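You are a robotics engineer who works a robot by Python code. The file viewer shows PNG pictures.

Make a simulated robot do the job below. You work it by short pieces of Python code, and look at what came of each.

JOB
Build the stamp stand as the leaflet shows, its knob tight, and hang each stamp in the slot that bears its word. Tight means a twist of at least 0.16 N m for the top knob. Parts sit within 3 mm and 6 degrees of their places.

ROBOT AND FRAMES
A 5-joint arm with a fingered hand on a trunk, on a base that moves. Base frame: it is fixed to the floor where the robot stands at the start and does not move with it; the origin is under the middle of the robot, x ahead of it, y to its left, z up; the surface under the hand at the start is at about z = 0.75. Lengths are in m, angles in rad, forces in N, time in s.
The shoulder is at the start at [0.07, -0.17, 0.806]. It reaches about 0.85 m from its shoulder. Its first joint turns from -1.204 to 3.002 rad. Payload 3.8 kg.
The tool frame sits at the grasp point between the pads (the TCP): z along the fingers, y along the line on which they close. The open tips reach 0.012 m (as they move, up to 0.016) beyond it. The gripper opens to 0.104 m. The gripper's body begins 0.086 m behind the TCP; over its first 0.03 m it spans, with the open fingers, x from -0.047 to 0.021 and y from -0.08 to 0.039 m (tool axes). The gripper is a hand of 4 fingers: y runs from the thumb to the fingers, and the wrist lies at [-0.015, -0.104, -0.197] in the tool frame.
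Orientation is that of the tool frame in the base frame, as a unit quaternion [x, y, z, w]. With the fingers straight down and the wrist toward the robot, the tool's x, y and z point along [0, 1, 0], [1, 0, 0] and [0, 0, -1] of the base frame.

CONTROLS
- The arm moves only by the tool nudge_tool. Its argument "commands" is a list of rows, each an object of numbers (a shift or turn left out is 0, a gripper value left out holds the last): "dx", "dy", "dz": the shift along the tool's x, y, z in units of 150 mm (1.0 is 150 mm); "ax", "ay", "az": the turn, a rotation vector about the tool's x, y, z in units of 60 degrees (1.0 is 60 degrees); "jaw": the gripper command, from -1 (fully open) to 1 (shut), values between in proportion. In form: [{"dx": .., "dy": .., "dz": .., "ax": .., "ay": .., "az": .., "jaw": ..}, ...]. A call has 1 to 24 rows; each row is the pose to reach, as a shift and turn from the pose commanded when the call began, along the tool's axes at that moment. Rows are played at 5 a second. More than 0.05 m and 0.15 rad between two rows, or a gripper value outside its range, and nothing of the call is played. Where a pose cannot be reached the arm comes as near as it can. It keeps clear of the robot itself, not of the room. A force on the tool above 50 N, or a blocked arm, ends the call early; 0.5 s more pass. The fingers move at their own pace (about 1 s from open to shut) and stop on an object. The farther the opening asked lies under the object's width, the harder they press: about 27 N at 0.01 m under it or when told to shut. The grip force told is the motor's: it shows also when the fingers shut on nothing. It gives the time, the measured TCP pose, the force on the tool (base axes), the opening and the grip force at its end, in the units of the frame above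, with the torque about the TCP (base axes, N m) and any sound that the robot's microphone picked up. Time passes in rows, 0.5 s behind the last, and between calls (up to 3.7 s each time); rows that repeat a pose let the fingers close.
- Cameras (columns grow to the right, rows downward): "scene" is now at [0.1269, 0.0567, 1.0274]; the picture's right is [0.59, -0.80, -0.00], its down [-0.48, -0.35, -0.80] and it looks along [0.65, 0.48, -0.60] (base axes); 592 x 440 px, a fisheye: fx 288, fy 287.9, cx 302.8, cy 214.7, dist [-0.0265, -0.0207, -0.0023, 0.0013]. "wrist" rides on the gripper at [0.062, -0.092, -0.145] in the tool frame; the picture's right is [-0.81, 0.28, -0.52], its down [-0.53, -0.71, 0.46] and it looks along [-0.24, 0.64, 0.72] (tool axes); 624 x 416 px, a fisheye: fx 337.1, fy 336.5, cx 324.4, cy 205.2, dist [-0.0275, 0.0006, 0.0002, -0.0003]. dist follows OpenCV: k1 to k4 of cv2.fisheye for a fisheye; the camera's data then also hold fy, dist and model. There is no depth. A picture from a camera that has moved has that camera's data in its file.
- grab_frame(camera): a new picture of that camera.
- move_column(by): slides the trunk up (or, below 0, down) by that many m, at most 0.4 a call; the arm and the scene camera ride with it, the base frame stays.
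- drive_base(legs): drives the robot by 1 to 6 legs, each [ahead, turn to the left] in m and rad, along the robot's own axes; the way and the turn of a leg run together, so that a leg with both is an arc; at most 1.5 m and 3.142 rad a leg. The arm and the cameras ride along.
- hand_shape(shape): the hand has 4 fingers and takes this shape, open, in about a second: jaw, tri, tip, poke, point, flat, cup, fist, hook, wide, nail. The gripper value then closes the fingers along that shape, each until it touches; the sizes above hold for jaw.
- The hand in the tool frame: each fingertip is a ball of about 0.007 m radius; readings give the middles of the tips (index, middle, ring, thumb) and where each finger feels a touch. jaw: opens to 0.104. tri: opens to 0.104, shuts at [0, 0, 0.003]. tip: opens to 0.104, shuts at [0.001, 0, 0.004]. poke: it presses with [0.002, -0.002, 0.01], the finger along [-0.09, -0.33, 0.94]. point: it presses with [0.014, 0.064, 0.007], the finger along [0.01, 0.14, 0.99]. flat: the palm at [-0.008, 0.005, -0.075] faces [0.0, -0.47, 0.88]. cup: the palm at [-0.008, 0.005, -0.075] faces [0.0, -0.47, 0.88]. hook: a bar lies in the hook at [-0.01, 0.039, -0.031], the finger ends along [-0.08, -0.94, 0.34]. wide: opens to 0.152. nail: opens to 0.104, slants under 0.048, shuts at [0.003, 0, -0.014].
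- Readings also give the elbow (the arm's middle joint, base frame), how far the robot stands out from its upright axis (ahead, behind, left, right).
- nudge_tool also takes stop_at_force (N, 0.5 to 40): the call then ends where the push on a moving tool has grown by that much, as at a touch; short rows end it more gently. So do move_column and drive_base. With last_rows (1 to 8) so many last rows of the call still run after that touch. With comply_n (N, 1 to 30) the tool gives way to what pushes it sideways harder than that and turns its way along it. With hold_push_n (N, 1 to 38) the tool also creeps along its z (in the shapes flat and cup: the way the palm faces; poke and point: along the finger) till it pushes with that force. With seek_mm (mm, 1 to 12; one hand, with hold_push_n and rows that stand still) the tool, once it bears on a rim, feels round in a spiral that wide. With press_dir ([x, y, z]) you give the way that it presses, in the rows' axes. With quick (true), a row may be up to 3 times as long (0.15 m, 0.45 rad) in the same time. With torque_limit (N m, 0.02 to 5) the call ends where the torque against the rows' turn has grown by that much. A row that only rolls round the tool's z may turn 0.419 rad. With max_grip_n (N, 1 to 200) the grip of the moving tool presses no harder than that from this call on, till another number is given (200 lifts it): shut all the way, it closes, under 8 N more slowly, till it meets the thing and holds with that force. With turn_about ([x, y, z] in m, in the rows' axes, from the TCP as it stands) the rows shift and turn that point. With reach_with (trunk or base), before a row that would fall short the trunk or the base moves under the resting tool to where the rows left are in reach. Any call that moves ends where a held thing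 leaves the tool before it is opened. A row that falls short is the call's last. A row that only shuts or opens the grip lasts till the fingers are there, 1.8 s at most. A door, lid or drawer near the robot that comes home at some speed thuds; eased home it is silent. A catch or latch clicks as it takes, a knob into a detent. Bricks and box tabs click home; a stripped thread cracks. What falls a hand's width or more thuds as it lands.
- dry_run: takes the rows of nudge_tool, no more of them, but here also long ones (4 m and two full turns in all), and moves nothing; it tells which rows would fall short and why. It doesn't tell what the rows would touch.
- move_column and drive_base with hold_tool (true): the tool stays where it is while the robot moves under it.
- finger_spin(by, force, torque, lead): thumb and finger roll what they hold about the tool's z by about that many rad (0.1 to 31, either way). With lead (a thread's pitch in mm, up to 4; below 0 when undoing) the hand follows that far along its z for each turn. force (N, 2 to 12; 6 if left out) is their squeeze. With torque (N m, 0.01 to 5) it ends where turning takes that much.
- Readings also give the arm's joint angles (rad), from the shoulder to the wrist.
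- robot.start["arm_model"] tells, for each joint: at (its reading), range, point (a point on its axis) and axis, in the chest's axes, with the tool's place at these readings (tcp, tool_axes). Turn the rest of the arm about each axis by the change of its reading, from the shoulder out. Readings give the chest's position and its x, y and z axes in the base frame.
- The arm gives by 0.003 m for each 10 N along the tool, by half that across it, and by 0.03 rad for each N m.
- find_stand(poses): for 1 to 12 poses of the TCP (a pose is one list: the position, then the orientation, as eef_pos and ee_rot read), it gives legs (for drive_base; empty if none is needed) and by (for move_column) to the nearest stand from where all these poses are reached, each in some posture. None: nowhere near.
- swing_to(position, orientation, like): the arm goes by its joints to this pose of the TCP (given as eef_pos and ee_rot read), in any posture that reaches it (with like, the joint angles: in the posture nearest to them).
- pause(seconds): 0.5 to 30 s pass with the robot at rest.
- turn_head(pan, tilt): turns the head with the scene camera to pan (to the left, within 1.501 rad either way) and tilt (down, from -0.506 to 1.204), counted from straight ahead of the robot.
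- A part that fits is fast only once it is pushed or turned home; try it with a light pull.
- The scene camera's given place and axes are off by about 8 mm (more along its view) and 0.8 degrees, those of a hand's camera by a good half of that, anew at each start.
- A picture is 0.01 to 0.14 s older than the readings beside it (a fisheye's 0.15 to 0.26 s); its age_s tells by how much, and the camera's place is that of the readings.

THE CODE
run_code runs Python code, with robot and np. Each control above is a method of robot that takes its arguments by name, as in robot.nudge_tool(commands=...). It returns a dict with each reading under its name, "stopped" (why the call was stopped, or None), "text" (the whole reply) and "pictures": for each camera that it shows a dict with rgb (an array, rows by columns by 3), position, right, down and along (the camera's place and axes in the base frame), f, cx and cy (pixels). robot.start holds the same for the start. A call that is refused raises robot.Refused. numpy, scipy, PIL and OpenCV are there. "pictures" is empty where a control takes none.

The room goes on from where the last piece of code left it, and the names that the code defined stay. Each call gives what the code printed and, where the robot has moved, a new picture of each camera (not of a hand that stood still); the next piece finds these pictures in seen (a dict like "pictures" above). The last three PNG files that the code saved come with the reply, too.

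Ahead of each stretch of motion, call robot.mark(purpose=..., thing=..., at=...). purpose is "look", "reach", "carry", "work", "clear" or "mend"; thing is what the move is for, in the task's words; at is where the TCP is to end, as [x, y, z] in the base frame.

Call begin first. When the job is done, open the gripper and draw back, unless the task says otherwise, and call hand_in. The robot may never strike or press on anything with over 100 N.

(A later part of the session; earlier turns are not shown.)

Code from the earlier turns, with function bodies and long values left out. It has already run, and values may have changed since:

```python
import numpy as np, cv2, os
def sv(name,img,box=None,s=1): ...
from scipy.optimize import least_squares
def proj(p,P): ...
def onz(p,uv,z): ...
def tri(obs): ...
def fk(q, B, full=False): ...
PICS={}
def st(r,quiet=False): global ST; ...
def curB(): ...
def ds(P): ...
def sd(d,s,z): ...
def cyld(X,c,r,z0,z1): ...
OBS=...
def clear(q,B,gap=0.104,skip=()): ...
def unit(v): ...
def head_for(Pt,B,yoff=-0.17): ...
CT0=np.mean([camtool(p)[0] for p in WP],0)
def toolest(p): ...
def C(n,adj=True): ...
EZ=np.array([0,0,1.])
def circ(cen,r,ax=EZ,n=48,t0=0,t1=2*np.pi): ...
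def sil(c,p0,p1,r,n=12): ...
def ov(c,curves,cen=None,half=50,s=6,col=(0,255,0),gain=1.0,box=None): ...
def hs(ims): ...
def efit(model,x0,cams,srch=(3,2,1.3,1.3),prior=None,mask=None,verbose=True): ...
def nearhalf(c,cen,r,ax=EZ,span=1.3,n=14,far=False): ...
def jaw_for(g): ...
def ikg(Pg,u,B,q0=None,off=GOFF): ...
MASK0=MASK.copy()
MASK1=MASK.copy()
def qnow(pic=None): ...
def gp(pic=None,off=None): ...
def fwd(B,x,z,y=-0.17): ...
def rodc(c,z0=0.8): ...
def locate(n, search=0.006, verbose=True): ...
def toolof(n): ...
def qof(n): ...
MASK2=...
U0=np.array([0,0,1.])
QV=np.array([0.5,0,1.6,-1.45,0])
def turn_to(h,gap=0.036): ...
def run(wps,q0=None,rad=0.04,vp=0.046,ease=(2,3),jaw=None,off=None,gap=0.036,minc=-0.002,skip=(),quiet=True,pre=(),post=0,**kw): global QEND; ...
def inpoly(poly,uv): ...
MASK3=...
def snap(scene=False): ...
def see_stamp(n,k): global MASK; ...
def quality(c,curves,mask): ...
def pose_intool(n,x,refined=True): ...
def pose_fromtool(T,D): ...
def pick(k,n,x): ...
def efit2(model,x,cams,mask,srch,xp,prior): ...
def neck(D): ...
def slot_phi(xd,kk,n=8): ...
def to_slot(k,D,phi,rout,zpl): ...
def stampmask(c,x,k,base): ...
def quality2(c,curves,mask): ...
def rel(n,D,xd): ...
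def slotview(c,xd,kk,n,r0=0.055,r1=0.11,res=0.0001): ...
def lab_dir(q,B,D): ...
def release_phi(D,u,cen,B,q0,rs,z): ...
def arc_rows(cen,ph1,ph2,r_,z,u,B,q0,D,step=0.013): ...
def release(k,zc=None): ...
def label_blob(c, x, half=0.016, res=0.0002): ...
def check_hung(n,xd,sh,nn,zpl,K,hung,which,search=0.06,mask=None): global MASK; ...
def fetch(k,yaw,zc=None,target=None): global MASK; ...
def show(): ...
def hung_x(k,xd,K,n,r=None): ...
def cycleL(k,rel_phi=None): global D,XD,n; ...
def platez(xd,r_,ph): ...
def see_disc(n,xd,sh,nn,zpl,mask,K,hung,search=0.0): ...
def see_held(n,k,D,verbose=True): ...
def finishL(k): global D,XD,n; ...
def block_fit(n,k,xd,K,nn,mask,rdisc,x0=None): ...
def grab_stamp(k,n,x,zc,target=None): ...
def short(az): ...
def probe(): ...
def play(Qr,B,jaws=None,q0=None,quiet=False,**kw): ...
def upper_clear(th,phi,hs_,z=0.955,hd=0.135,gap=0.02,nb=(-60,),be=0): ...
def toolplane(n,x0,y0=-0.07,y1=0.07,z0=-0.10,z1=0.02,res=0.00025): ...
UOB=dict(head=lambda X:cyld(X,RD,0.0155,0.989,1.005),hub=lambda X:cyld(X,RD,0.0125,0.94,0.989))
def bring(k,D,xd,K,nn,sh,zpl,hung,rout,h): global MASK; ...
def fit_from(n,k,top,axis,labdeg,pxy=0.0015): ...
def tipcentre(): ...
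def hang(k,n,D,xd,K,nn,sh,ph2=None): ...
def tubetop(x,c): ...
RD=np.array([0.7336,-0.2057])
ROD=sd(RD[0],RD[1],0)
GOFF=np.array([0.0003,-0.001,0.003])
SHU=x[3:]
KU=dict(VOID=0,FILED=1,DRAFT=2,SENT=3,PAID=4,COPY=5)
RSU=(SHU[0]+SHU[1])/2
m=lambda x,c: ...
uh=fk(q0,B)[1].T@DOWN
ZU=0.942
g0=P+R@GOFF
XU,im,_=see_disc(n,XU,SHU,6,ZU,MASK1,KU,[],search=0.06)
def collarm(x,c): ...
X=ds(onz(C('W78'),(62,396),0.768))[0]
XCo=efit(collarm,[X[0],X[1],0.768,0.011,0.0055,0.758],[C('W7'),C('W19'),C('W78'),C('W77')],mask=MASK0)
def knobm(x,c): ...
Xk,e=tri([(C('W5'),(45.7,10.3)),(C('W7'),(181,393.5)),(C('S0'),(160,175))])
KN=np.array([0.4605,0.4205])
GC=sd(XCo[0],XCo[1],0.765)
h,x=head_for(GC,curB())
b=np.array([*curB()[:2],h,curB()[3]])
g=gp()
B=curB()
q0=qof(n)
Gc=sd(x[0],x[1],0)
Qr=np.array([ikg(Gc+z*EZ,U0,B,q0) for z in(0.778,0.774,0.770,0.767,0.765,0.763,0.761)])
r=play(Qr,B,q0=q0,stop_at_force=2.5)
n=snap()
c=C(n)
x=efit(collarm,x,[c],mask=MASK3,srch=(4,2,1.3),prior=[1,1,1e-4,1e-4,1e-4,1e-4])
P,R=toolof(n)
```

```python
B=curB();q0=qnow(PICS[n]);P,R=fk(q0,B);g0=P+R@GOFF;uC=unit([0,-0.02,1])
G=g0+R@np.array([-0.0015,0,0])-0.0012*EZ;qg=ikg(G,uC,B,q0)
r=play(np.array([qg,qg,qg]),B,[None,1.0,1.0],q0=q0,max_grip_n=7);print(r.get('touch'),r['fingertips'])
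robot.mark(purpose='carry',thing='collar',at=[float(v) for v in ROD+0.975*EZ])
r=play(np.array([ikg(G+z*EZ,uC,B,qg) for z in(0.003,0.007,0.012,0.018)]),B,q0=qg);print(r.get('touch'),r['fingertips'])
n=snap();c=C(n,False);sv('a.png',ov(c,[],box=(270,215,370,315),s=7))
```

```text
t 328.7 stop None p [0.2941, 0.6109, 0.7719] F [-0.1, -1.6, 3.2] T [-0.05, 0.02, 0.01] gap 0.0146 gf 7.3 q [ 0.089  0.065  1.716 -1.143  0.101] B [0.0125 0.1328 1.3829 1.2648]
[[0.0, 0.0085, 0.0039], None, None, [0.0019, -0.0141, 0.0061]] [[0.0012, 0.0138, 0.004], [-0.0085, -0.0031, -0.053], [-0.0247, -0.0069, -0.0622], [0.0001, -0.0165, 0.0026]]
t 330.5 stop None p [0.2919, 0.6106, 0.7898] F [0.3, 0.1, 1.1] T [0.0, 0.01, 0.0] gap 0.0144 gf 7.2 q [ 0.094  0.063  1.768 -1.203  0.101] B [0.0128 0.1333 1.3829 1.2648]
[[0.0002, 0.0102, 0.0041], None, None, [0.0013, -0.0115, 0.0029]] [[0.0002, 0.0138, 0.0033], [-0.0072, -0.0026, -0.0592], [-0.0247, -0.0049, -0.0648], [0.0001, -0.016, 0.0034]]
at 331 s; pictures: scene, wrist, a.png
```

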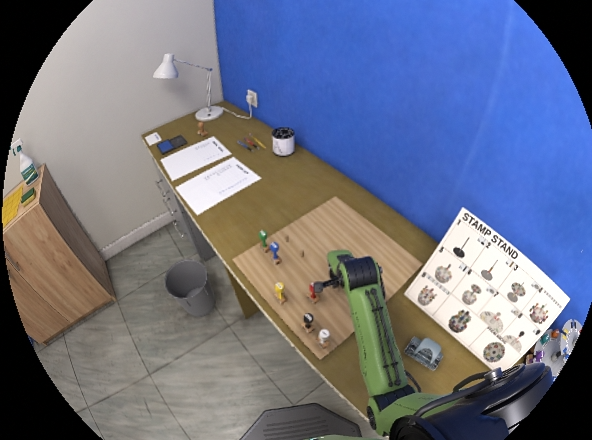

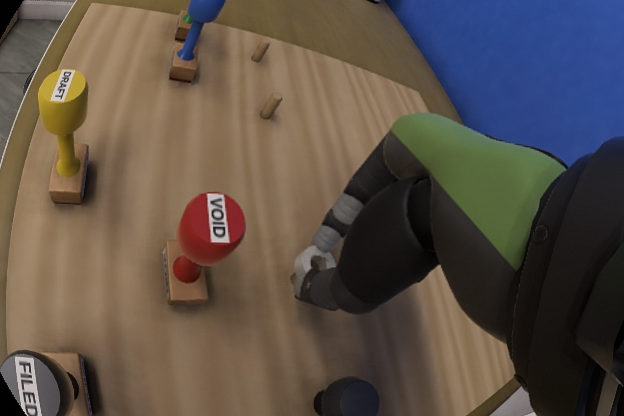

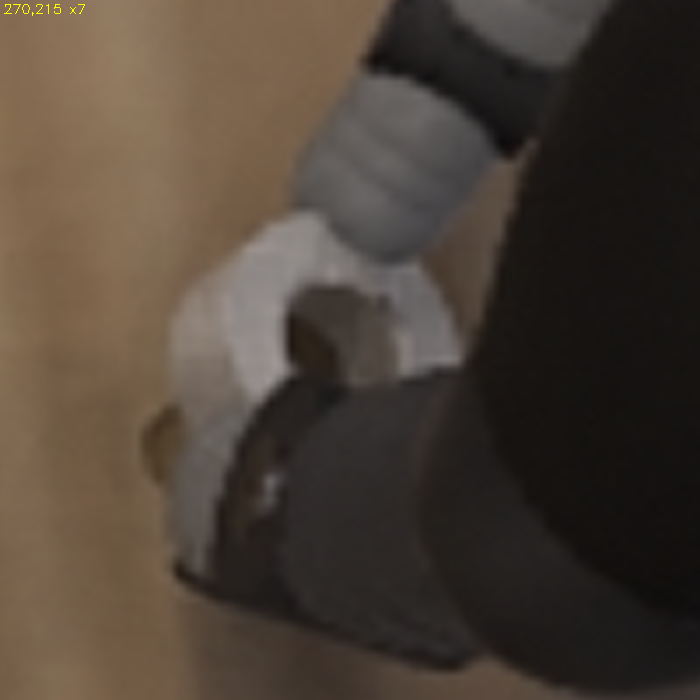

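```python
print(XU,SHU,RSU,RD,ROD,CT0,GOFF,OBS.keys(),UOB.keys())
n=snap(True);print(n)
sv('a.png',PICS[n]['rgb'],s=2);sv('b.png',PICS['S'+n[1:]]['rgb'],s=2);sv('c.png',PICS[n]['rgb'],box=(270,215,370,305),s=9)
```

```text
[ 0.7339 -0.2058  0.9422  0.0005 -0.     -0.4566] [0.0492 0.0702 0.006  0.0166 0.0376 0.047  0.02  ] 0.05971678228601062 [ 0.7336 -0.2057] [0.7618 0.0134 0.    ] [ 0.0616 -0.092  -0.1457] [ 0.0003 -0.001   0.003 ] dict_keys(['desk', 'wall', 'leaf', 'punch', 'can', 'rod', 'stamps', 'tubes', 'discL', 'discU', 'knob']) dict_keys(['head', 'hub'])
W89
at 331 s; pictures: a.png, b.png, c.png
```

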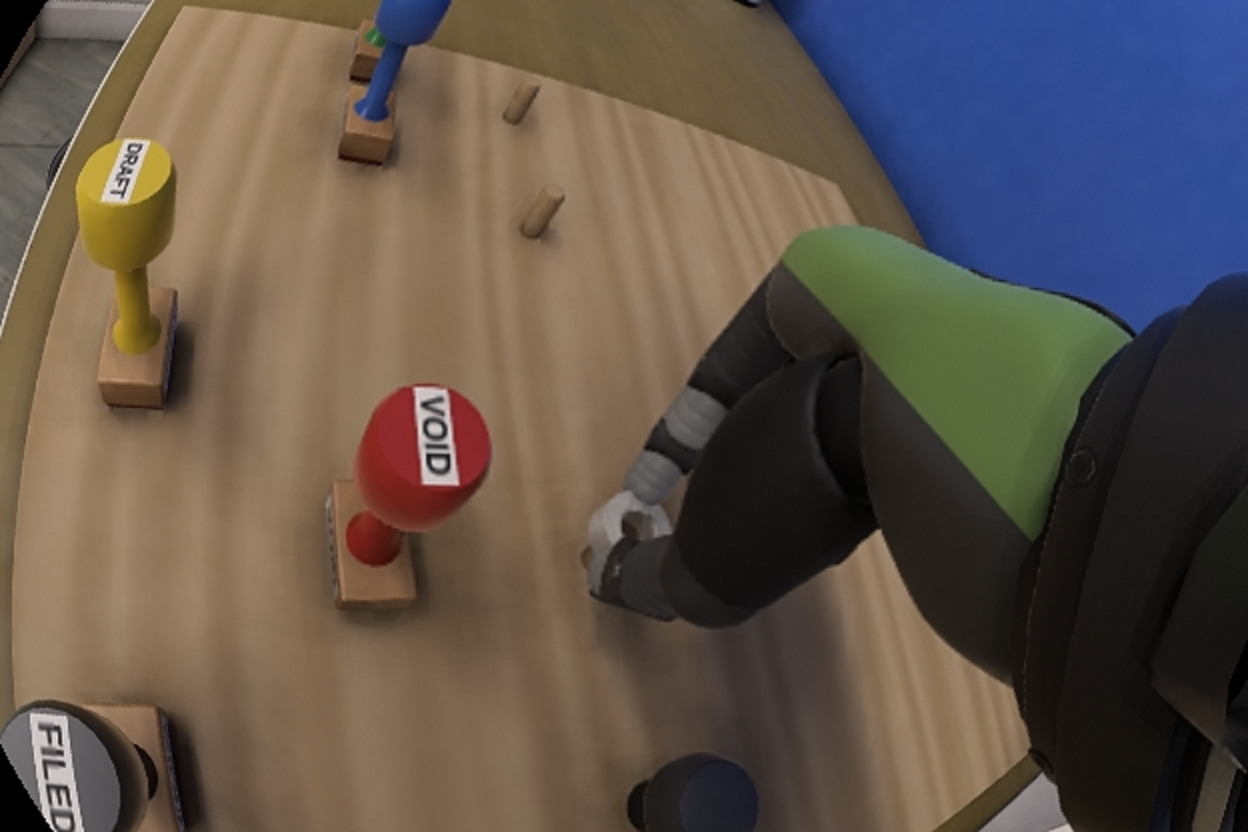

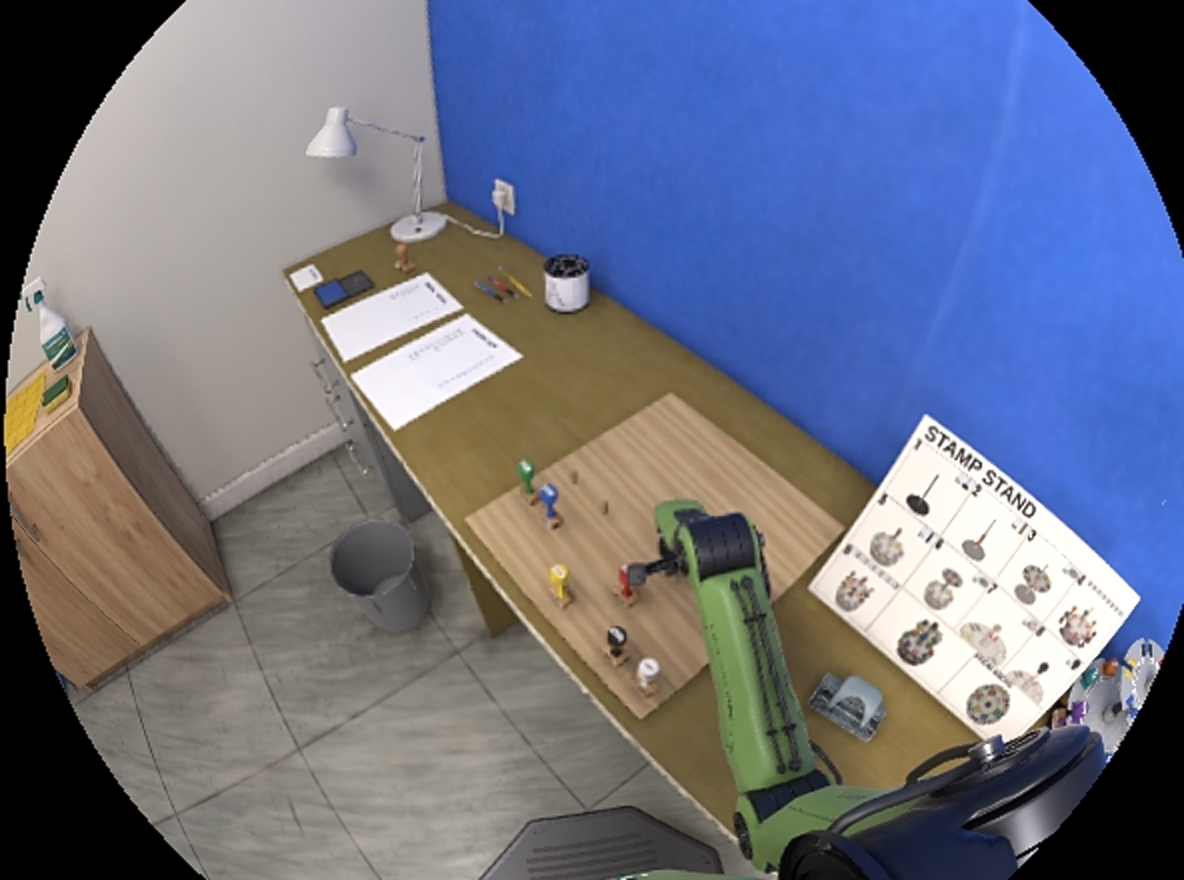

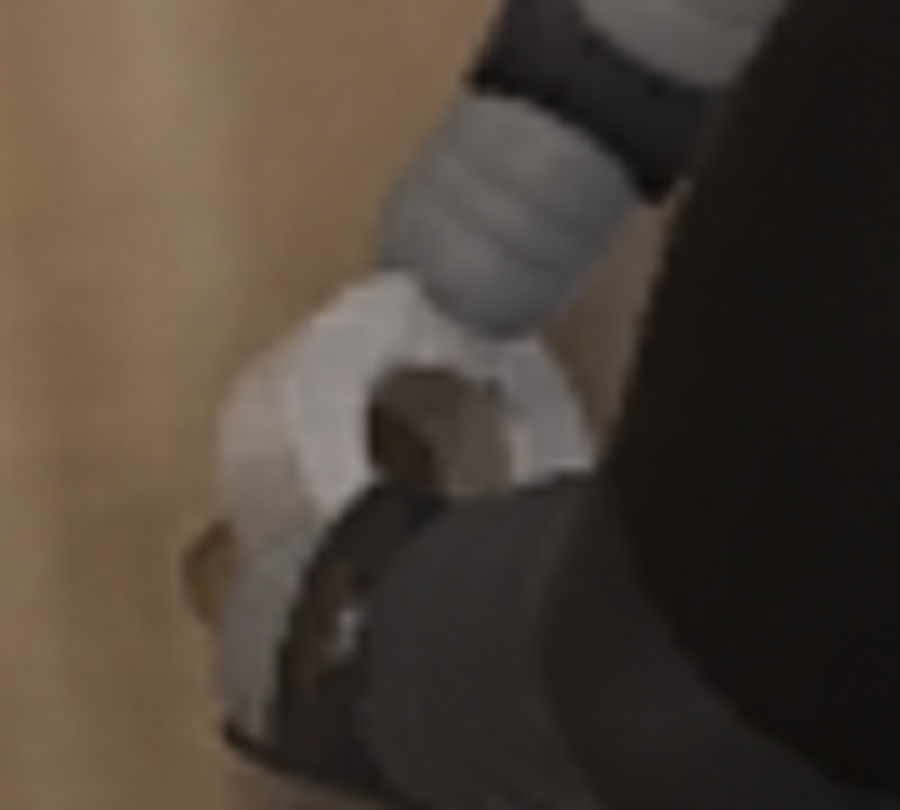

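```python
def collar_model(T,c,x,hh=0.009,ro=0.0111,ri=0.0055):
    P,R=T;ax=R@unit([x[3],x[4],1.]);o=P+R@np.array(x[:3])
    return [circ(o,ro,ax,48),circ(o,ri,ax,28),nearhalf(c,o+hh*ax,ro,-ax,span=1.45,n=16)]
c=C(n,False);T=toolest(PICS[n])
B0=(270,215)
pp=lambda x,y:np.array([B0[0]+(x+0.5)/9-0.5,B0[1]+(y+0.5)/9-0.5])
outer=[pp(*p) for p in[(284,400),(296,470),(320,512),(310,325),(350,287),(385,273),(545,345),(575,400),(592,460)]]
inner=[pp(*p) for p in[(368,420),(378,385),(430,367),(480,380),(520,430),(378,470)]]
bot=[pp(*p) for p in[(219,430),(219,490),(228,390)]]
def dist(cv_,u):
    U=proj(c,cv_);return [np.linalg.norm(U-p,axis=1).min() for p in u]
def fres(x):
    P,R=T;ax=R@unit([x[3],x[4],1.]);o=P+R@np.array(x[:3])
    return np.r_[dist(circ(o,0.0111,ax,600),outer),dist(circ(o,x[6],ax,300),inner),dist(circ(o+x[5]*ax,0.0111,ax,600),bot),(x[3])/0.3,(x[4]+0.02)/0.3,(x[2]-0.002)/0.004,(x[0]-0.0005)/0.004,(x[1]+0.0008)/0.002]
r=least_squares(fres,[0.0005,-0.001,0.002,0,-0.02,0.009,0.0055],x_scale=[1e-3]*3+[.05,.05,1e-3,1e-3],diff_step=None);xc=r.x;print(xc,r.fun.round(2))
sv('a.png',ov(c,collar_model(T,c,xc,xc[5],ri=xc[6]),box=(270,215,370,305),s=9,gain=1.3))
```

```text
[-0.0009 -0.0008  0.0013  0.0234 -0.0287  0.0087  0.0054] [ 0.24  0.07  0.43  0.1   0.06  0.3   0.24  0.19  0.19  0.05  0.12  0.85  0.05  0.62  0.18  0.14  0.07  0.24  0.08 -0.03 -0.19 -0.36 -0.01]
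at 331 s; pictures: a.png
```

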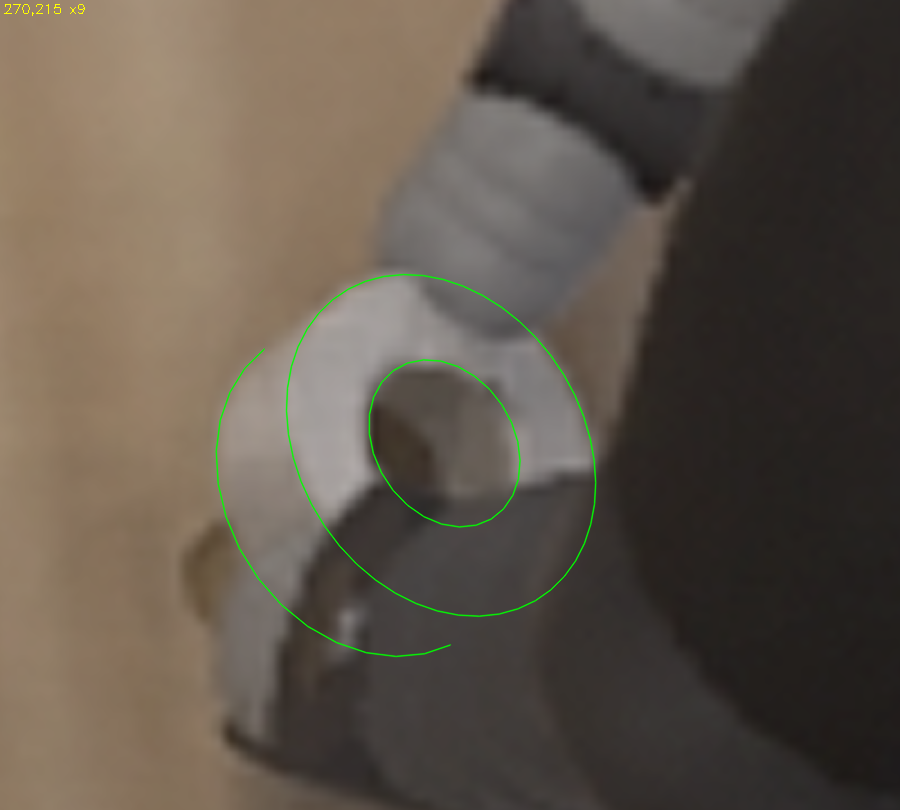

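```python
COL=xc.copy();uC=unit([COL[3]*0.5,COL[4],1.]);CB=COL[:3]+0.0087*uC
B=curB();hS=head_for(np.r_[ROD[:2],0],B)[0];print('hS',hS)
robot.mark(purpose='carry',thing='collar',at=[float(ROD[0]),float(ROD[1]),0.974])
g=gp(off=CB)
r=run([(g+0.09*EZ,uC),(fwd(B,0.58,1.02),uC)],off=CB,rad=0.05,gap=0.016,ease=(3,3));assert not r['stopped'];print(r['finger_gap'],r['finger_force'])
turn_to(hS,0.016);B=curB();print(B,probe())
H=ROD+0.998*EZ
r=run([(H+0.022*EZ+0.03*unit(np.r_[(gp()-H)[:2],0]),uC),(H,uC)],off=CB,rad=0.02,gap=0.016,ease=(2,4),skip=('rod','knob'),quiet=False)
n=snap();MASK=MASK2;locate(n);c=C(n);T=toolof(n)
print('collar bottom',ds(T[0]+T[1]@CB),RD)
sv('a.png',PICS[n]['rgb'],s=2);sv('b.png',ov(c,collar_model(T,c,COL,0.0087)+rodc(c,0.965),box=(255,215,375,335),s=8,gain=1.3))
```

```text
hS 0.0673391786683652
0.0144 6.4
[0.0128 0.1334 0.0652 1.2648] [ 0.062 -0.062]
t 338.2 stop None p [0.7616, 0.0154, 1.009] F [0.0, -0.1, 0.0] T [0.01, -0.02, 0.0] gap 0.0142 gf 6.9 q [ 0.958  0.019  1.112 -1.393  0.002] B [0.0127 0.1332 0.0662 1.2648]
W90 8 marks [ 0.1 -0.9 -0.8 -0.3 -1.   0.6]
collar bottom [ 0.7325 -0.2038  1.0004] [ 0.7336 -0.2057]
at 338 s; pictures: scene, wrist, a.png, b.png
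```

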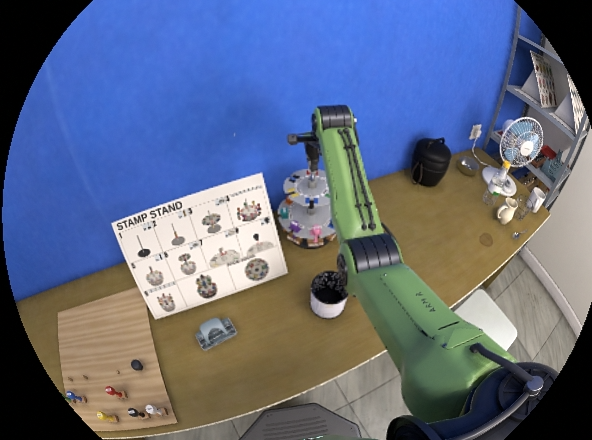

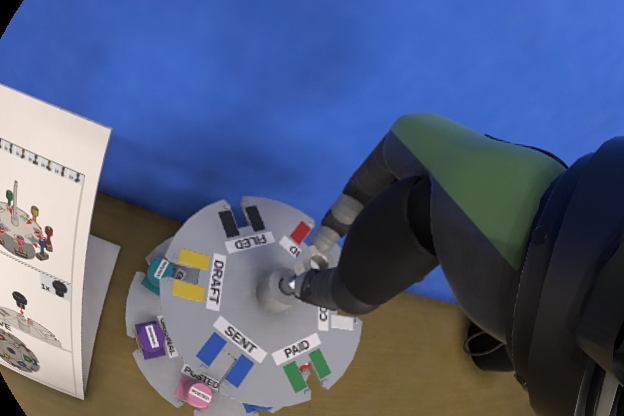

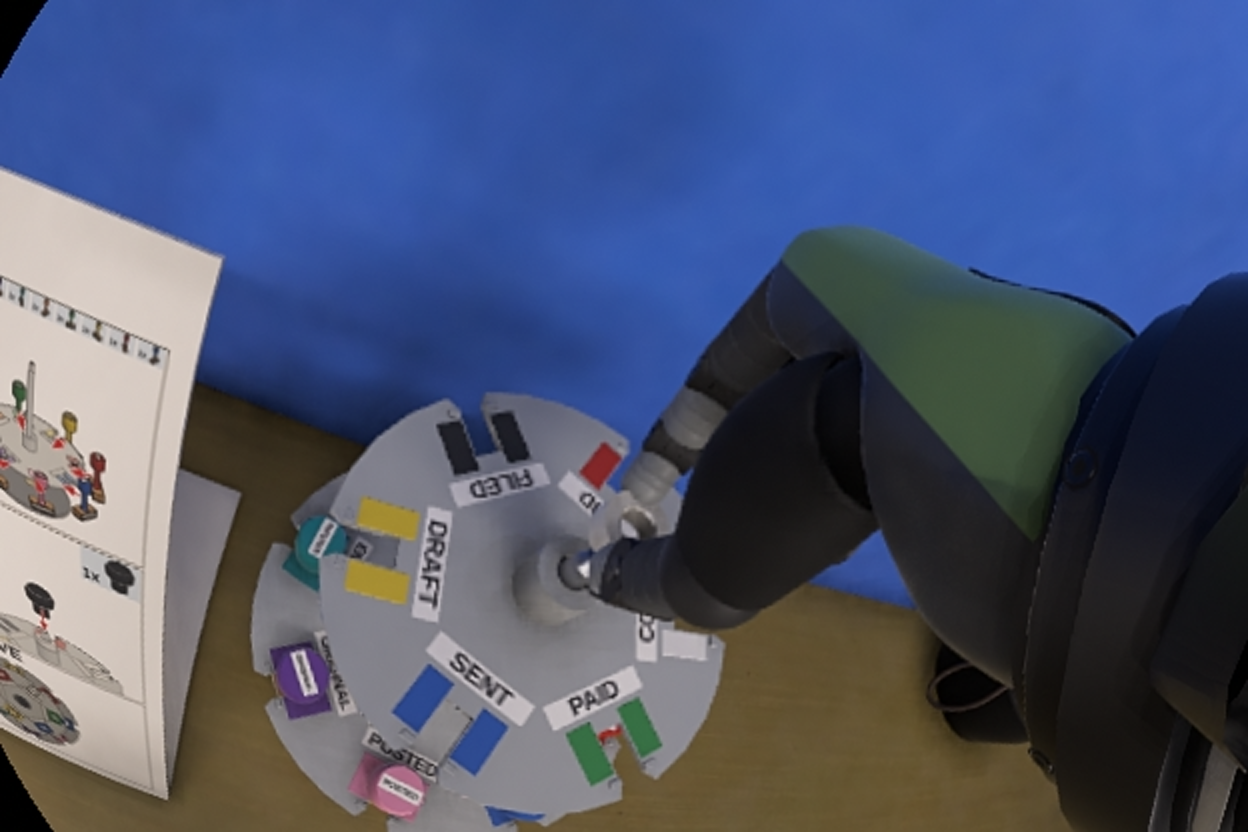

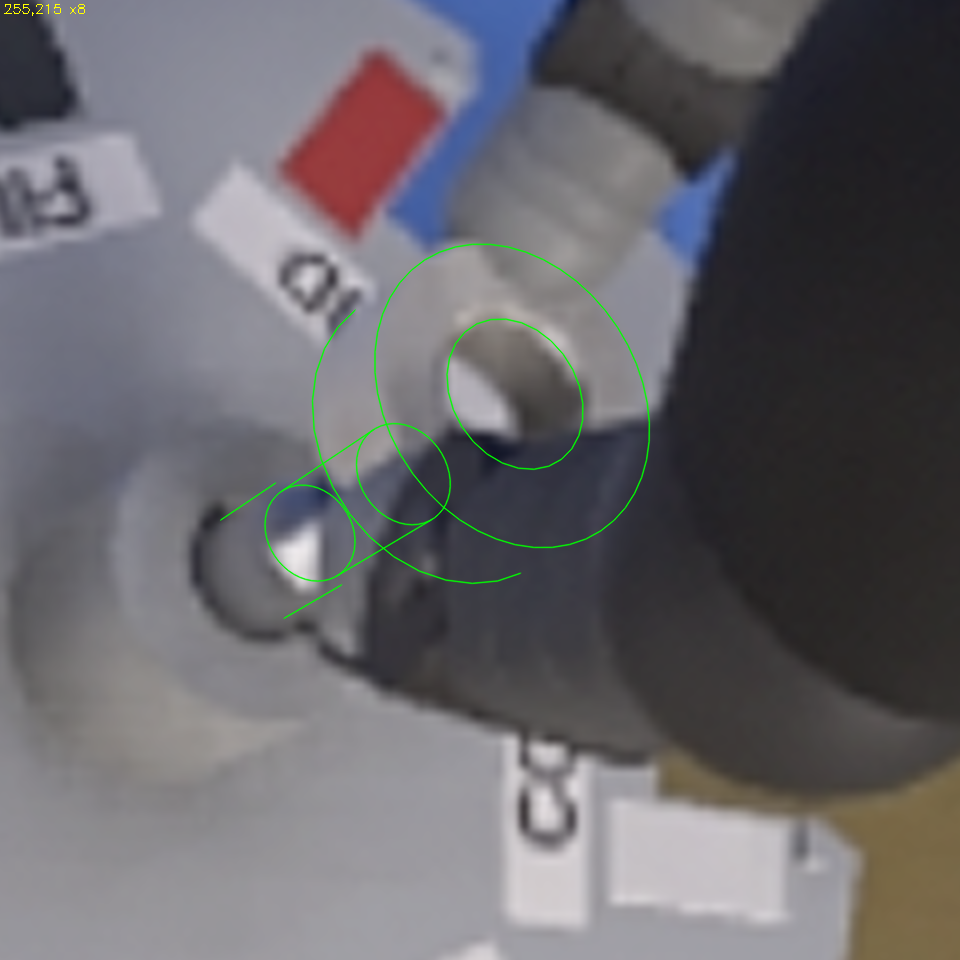

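```python
xd,im,ql=see_disc(n,XU,SHU,6,ZU,MASK2,KU,[],search=0.04)
def hubU(x,c):
    o=sd(x[0],x[1],0);return [nearhalf(c,o+0.964*EZ,0.0055,span=1.4,n=16,far=False),circ(o+0.964*EZ,0.0126,n=40)]
xh2=efit(hubU,RD,[c],mask=MASK2,srch=(2,1.3,1.3))
print('collar bottom',ds(T[0]+T[1]@CB),'disc',xd[:3],'hub',xh2)
sv('a.png',hs([im,ov(c,hubU(xd,c)+[circ(sd(xd[0],xd[1],0.964),0.0055)],box=(250,255,320,325),s=8,gain=1.3)]))
```

```text
disc [ 0.7335 -0.206   0.9424  0.001  -0.0034 -0.458 ] deg -26.2 quality 0.9
fit [ 0.734  -0.2058] n 29 med 0.26
collar bottom [ 0.7325 -0.2038  1.0004] disc [ 0.7335 -0.206   0.9424] hub [ 0.734  -0.2058]
at 338 s; pictures: a.png
```

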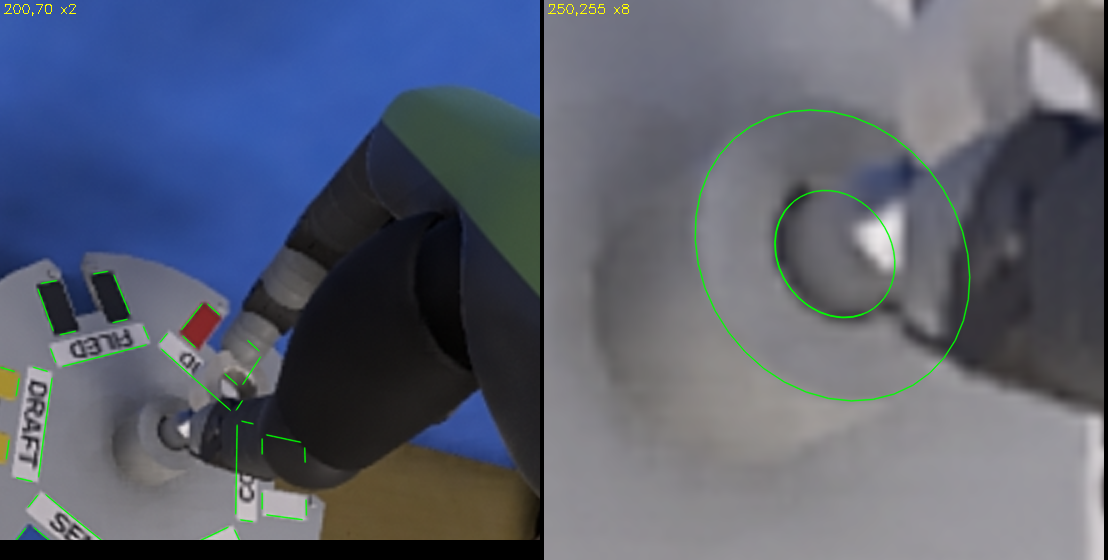

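```python
RA=np.array([0.7336,-0.2059]);q0=qof(n);B=curB()
Qr=np.array([ikg(sd(*RA,z),uC,B,q0,CB) for z in(0.997,0.994,0.990,0.986,0.981,0.977,0.9735,0.970,0.9665,0.9635)])
r=play(Qr,B,q0=q0,stop_at_force=3);print(r['touch'])
n=snap();MASK=MASK2;locate(n);c=C(n);T=toolof(n)
print('collar bottom',ds(T[0]+T[1]@CB))
sv('b.png',hs([ov(c,[],box=(265,215,365,315),s=6,gain=1.3),ov(c,collar_model(T,c,COL,0.0087)+rodc(c,0.965)+hubU(RA,c),box=(265,215,365,315),s=6,gain=1.3)]))
```

```text
t 339.5 stop stopped in row 4: the force on the tool changed by as much as was asked; the commanded pose now lies on the row's line, as far along as the tool got p [0.7637, 0.0128, 1.0036] F [0.2, 0.2, 2.9] T [0.0, -0.02, 0.02] gap 0.0144 gf 7.0 q [ 0.953  0.021  1.098 -1.368  0.002] B [0.0122 0.1333 0.0663 1.2647]
stopped in row 4: the force on the tool changed by as much as was asked; the commanded pose now lies on the row's line, as far along as the tool got
[[-0.0001, 0.0107, 0.0042], None, None, [0.0015, -0.01, 0.0032]]
W91 7 marks [-0.  -1.   0.5 -0.1 -0.2  0.9]
collar bottom [ 0.735  -0.2069  0.994 ]
at 339 s; pictures: scene, wrist, b.png
```

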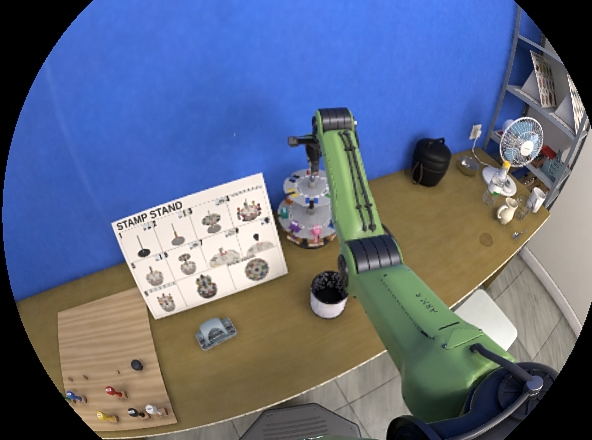

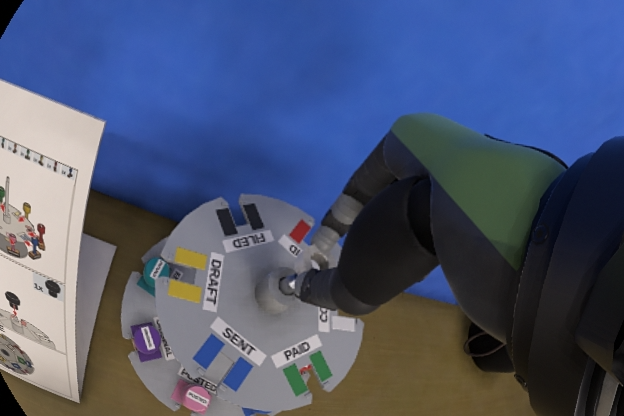

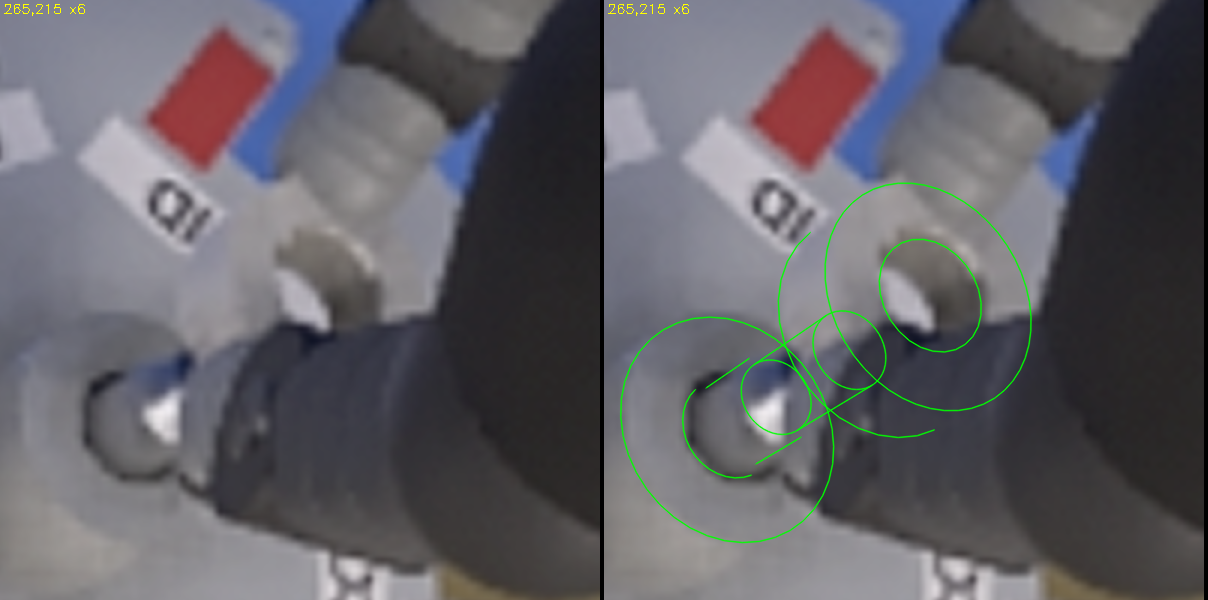

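```python
xd,im,ql=see_disc(n,XU,SHU,6,ZU,MASK2,KU,[],search=0.0)
sv('a.png',hs([ov(C('W90'),[],box=(290,235,345,290),s=12,gain=1.0),ov(c,[],box=(290,235,345,290),s=12,gain=1.0)]))
a_=PICS['W90']['rgb'][235:290,290:345].astype(float);b_=PICS[n]['rgb'][235:290,290:345].astype(float)
f_=lambda x:cv2.resize(np.clip((x-60)*2.2,0,255).astype(np.uint8),None,fx=12,fy=12,interpolation=cv2.INTER_CUBIC)
sv('b.png',hs([f_(a_),f_(b_)]))
print(ST['fingertips'])
```

```text
disc [ 0.7335 -0.2061  0.9424  0.004  -0.0022 -0.4576] deg -26.2 quality 0.9
[[0.0016, 0.0143, 0.0039], [-0.0072, -0.0026, -0.0592], [-0.0252, -0.0036, -0.0661], [0.0001, -0.016, 0.0034]]
at 339 s; pictures: a.png, b.png
```

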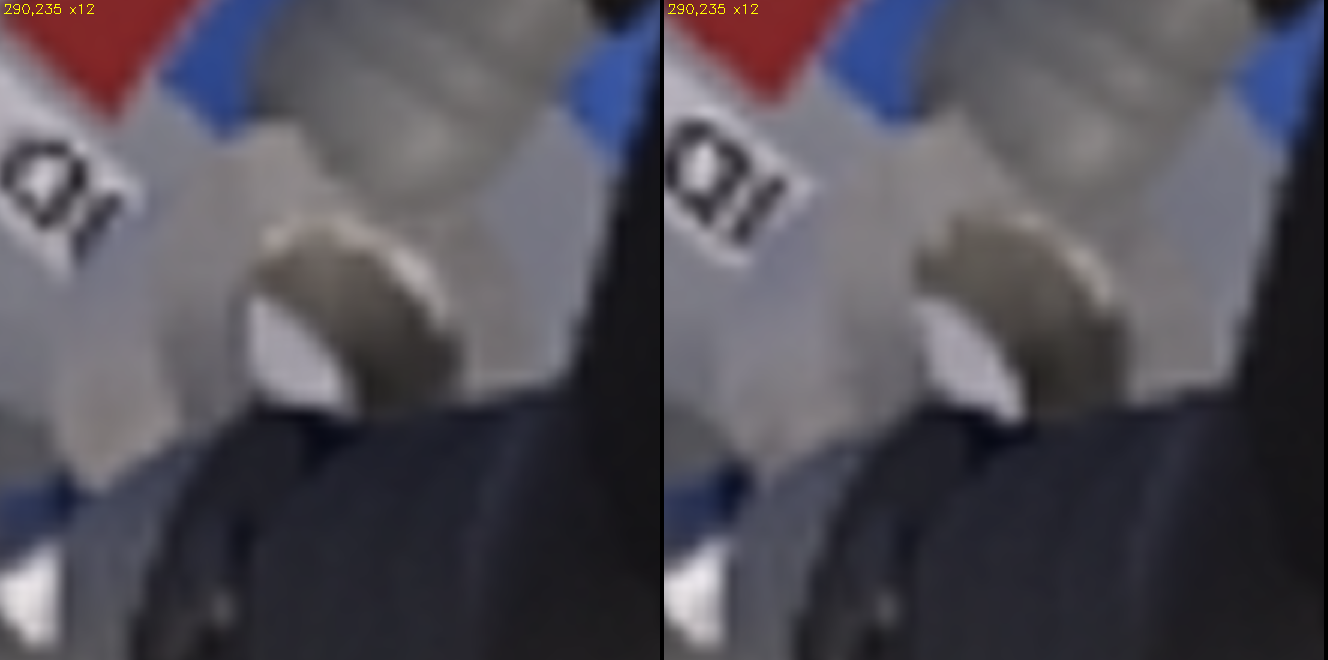

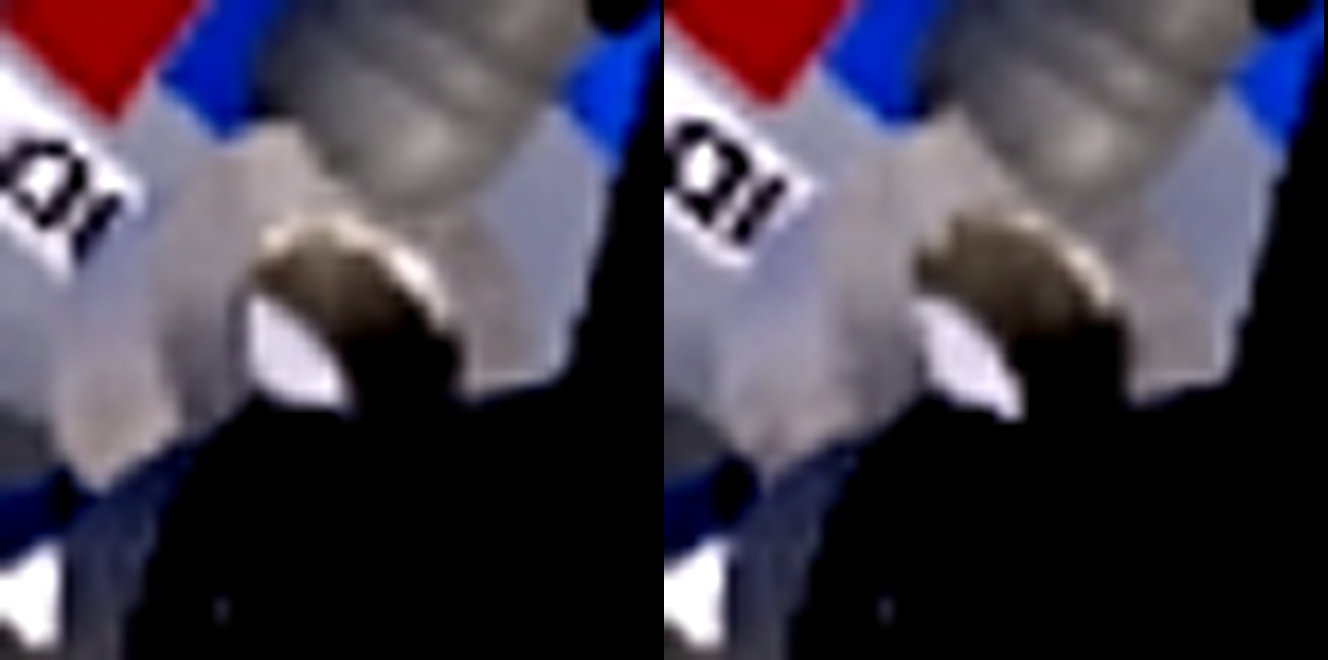

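```python
pp=lambda x,y:np.array([290+(x+0.5)/12-0.5,235+(y+0.5)/12-0.5])
c=C(n);T=toolof(n)
ofs=664
outer=[pp(x-ofs,y) for x,y in[(826,290),(835,215),(870,160),(945,118),(1160,225),(1205,300),(1218,375)]]
innerb=[pp(x-ofs,y) for x,y in[(935,300),(975,322),(1005,360),(1022,405)]]
innert=[pp(x-ofs,y) for x,y in[(915,275),(925,240),(960,215),(1020,222),(1080,258),(1118,320),(1128,375)]]
def fres(x,zb):
    ax=T[1]@unit([x[3],x[4],1.]);ob=sd(x[0],x[1],zb);o=ob-x[2]*ax
    return np.r_[dist(circ(o,x[5],ax,600),outer),dist(circ(o,x[6],ax,300),innert),dist(circ(ob,0.0055,ax,600),innerb),(x[3])/0.2,(x[4]+0.02)/0.2,(x[5]-0.0111)/0.0005,(x[6]-0.0057)/0.0005]
for zb in(0.994,0.992,0.990):
    r=least_squares(fres,[0.736,-0.2075,0.009,0,-0.02,0.0111,0.0057],args=(zb,),x_scale=[1e-3]*3+[.05,.05,1e-3,1e-3]);x=r.x;print(zb,x,'off',((x[:2]-RA)*1e3).round(1),np.abs(r.fun).mean().round(2),'in tool',(T[1].T@(sd(x[0],x[1],zb)-T[0])*1e3).round(1))
ax=T[1]@unit([x[3],x[4],1.]);ob=sd(x[0],x[1],zb)
sv('a.png',ov(c,[circ(ob,0.0055,ax),circ(ob-x[2]*ax,x[6],ax),circ(ob-x[2]*ax,x[5],ax),circ(ob,x[5],ax),circ(sd(*RA,zb),0.004)],box=(280,235,345,295),s=14,gain=1.2))
# earlier pictures of the bare rod tip
print([ (k,ds(toolest(PICS[k])[0]).round(3)) for k in PICS if k.startswith('W') and k[1:].isdigit() and np.linalg.norm(ds(toolest(PICS[k])[0])[:2]-RD)<0.13][:40])
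```

```text
0.994 [ 0.7358 -0.2071  0.0085  0.0202 -0.0819  0.0108  0.0059] off [ 2.2 -1.2] 0.28 in tool [-0.9 -0.2 10. ]
0.992 [ 0.737  -0.2082  0.0086  0.0158 -0.0759  0.0109  0.0059] off [ 3.4 -2.3] 0.28 in tool [-1.7  1.  12. ]
0.99 [ 0.7381 -0.2093  0.0089 -0.0031 -0.075   0.0109  0.0059] off [ 4.5 -3.4] 0.27 in tool [-2.5  2.3 14.1]
[('W12', array([ 0.616, -0.176,  1.072])), ('W13', array([ 0.737, -0.206,  1.054])), ('W14', array([ 0.737, -0.206,  1.048])), ('W15', array([ 0.733, -0.204,  1.02 ])), ('W16', array([ 0.734, -0.205,  0.933])), ('W17', array([ 0.733, -0.205,  0.819])), ('W25', array([ 0.618, -0.186,  1.077])), ('W26', array([ 0.731, -0.205,  1.018])), ('W27', array([ 0.73 , -0.207,  0.978])), ('W28', array([ 0.73 , -0.206,  0.855])), ('W29', array([ 0.73 , -0.206,  0.854])), ('W30', array([ 0.621, -0.198,  0.981])), ('W33', array([ 0.626, -0.15 ,  0.86 ])), ('W34', array([ 0.66 , -0.169,  0.858])), ('W35', array([ 0.717, -0.127,  0.853])), ('W40', array([ 0.637, -0.14 ,  0.854])), ('W44', array([ 0.636, -0.137,  0.862])), ('W48', array([ 0.64 , -0.131,  0.863])), ('W52', array([ 0.63 , -0.149,  0.863])), ('W57', array([ 0.627, -0.148,  0.858])), ('W62', array([ 0.629, -0.146,  0.86 ])), ('W67', array([ 0.632, -0.142,  0.865])), ('W68', array([ 0.689, -0.13 ,  0.85 ])), ('W73', array([ 0.734, -0.21 ,  1.063])), ('W74', array([ 0.733, -0.209,  1.031])), ('W75', array([ 0.731, -0.206,  0.927])), ('W82', array([ 0.736, -0.206,  1.017])), ('W83', array([ 0.736, -0.207,  0.96 ])), ('W90', array([ 0.733, -0.204,  1.009])), ('W91', array([ 0.735, -0.206,  1.004]))]
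at 339 s; pictures: a.png
```

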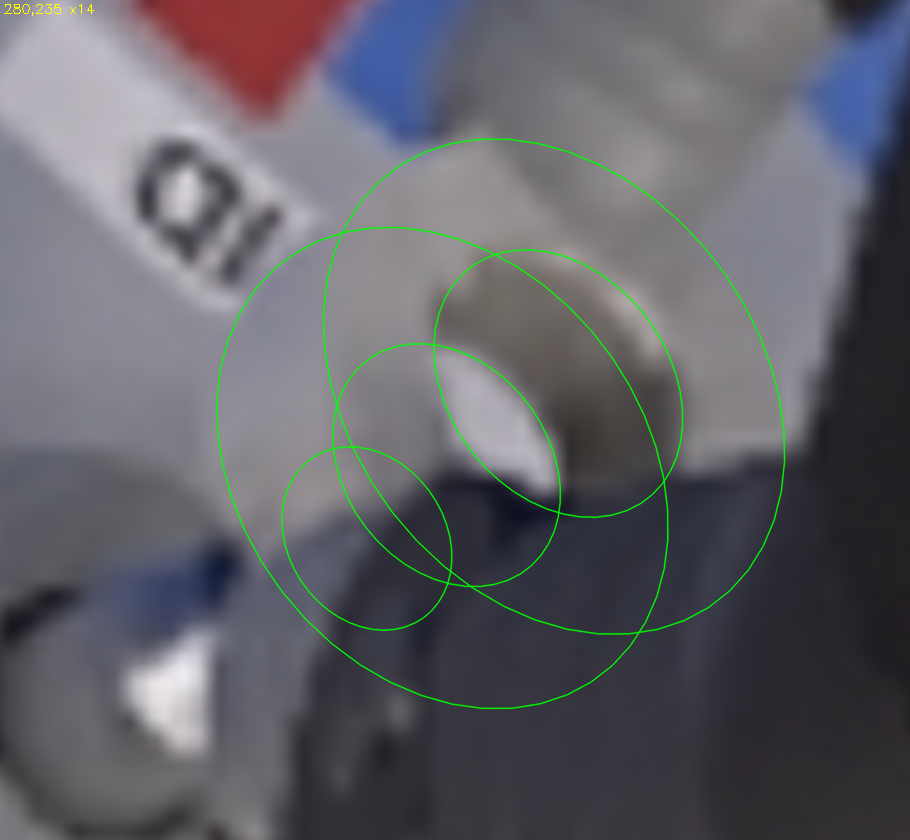

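```python
q0=qof(n);B=curB();P,R=fk(q0,B);g=ds(P+R@CB);tg=g[:2]+np.array([-0.0026,0.0022]);print(g,tg)
Qr=np.array([ikg(sd(*tg,z),uC,B,q0,CB) for z in(0.9955,0.9945,0.991,0.987,0.982,0.978,0.9745,0.971,0.9675,0.9645)])
r=play(Qr,B,q0=q0,stop_at_force=3);print(r['touch'])
n=snap();MASK=MASK2;locate(n);c=C(n);T=toolof(n)
print('collar bottom',ds(T[0]+T[1]@CB))
sv('b.png',hs([ov(c,[],box=(265,215,365,315),s=6,gain=1.3),ov(c,collar_model(T,c,COL,0.0087)+rodc(c,0.965)+hubU(RA,c),box=(265,215,365,315),s=6,gain=1.3)]))
```

```text
[ 0.735  -0.2069  0.994 ] [ 0.7324 -0.2047]
t 341.8 stop stopped in row 9: the force on the tool changed by as much as was asked; the commanded pose now lies on the row's line, as far along as the tool got p [0.7609, 0.014, 0.9826] F [-0.3, 0.2, 0.0] T [0.0, -0.02, 0.01] gap 0.0145 gf 7.0 q [ 0.927  0.019  1.08  -1.34  -0.003] B [0.0124 0.1333 0.0663 1.2647]
stopped in row 9: the force on the tool changed by as much as was asked; the commanded pose now lies on the row's line, as far along as the tool got
[[0.001, 0.0085, 0.004], None, None, [0.001, -0.0117, 0.003]]
W92 6 marks [-0.5 -0.4  0.4 -0.3 -0.7  1.1]
collar bottom [ 0.7317 -0.2047  0.9725]
at 342 s; pictures: scene, wrist, b.png
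```

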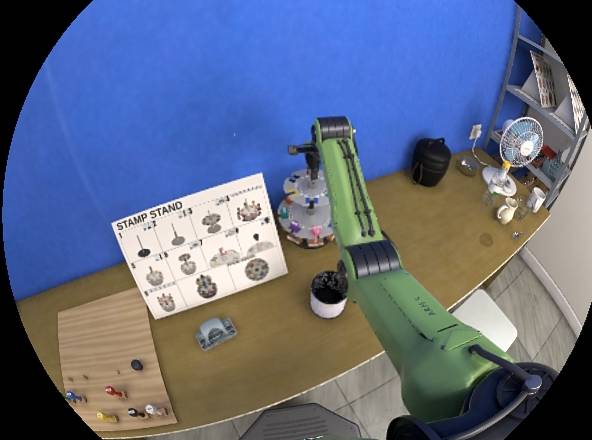

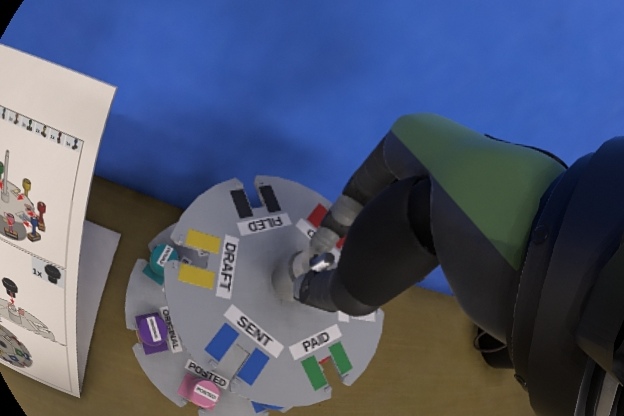

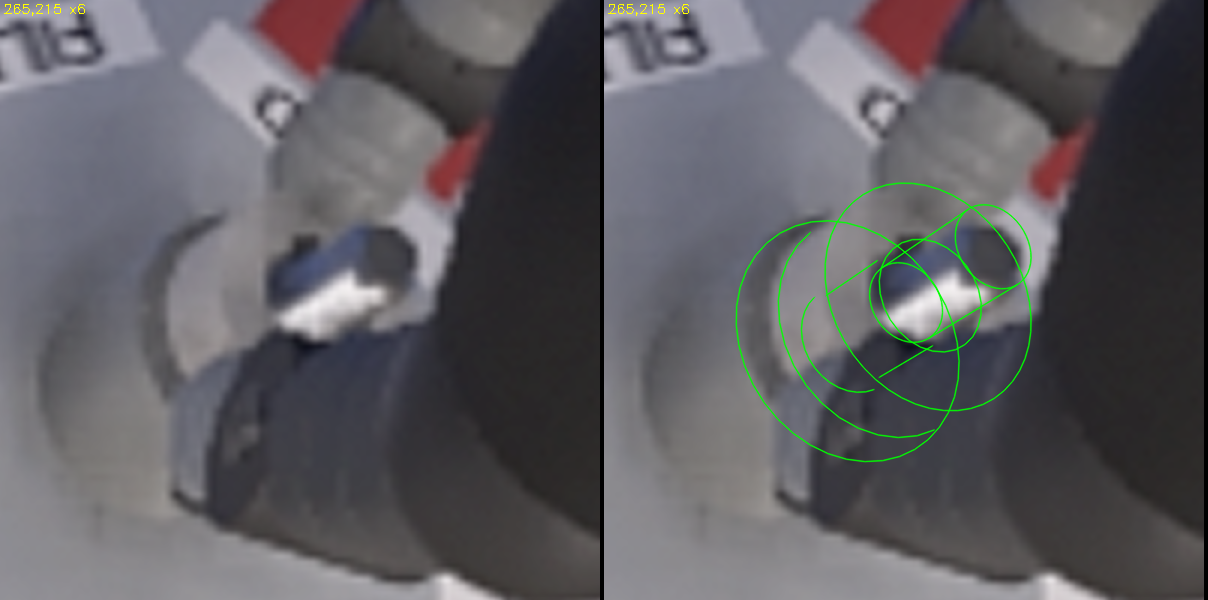

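```python
B=curB();q0=qof(n);P,R=fk(q0,B);g=P+R@GOFF
CP=fwd(B,0.58,1.03)
robot.mark(purpose='clear',thing='collar',at=[float(v) for v in CP])
r=run([(g+0.045*EZ,U0),(CP,U0)],q0=q0,rad=0.025,pre=[jaw_for(0.044)],skip=('rod','knob','discU'),gap=0.044,quiet=False)
n=snap(True);MASK=MASK3;locate(n);c=C(n)
cv_=[circ(sd(*RA,z),0.0111) for z in(0.973,)]+[nearhalf(c,sd(*RA,0.964),0.0111),circ(sd(*RA,0.988),0.004),nearhalf(c,sd(*RA,0.964),0.0126),nearhalf(c,sd(*RA,0.942),0.0126)]
sv('a.png',hs([ov(c,[],cen=sd(*RA,0.97),half=35,s=9,gain=1.2),ov(c,cv_,cen=sd(*RA,0.97),half=35,s=9,gain=1.2)]))
print(ST['fingertips'])
```

```text
t 345.7 stop None p [0.606, -0.0007, 1.0317] F [-0.7, 0.5, 0.6] T [0.0, 0.0, -0.01] gap 0.0429 gf 0.1 q [ 0.635  0.038  1.92  -1.911  0.045] B [0.0127 0.1331 0.0662 1.2648]
W93 24 marks [-0.7 -0.8 -1.1  1.6 -0.8  0. ]
[[-0.0002, 0.0294, 0.0038], [-0.0083, -0.004, -0.0481], [-0.0248, -0.0072, -0.0559], [0.0, -0.0299, 0.003]]
at 346 s; pictures: scene, wrist, a.png
```

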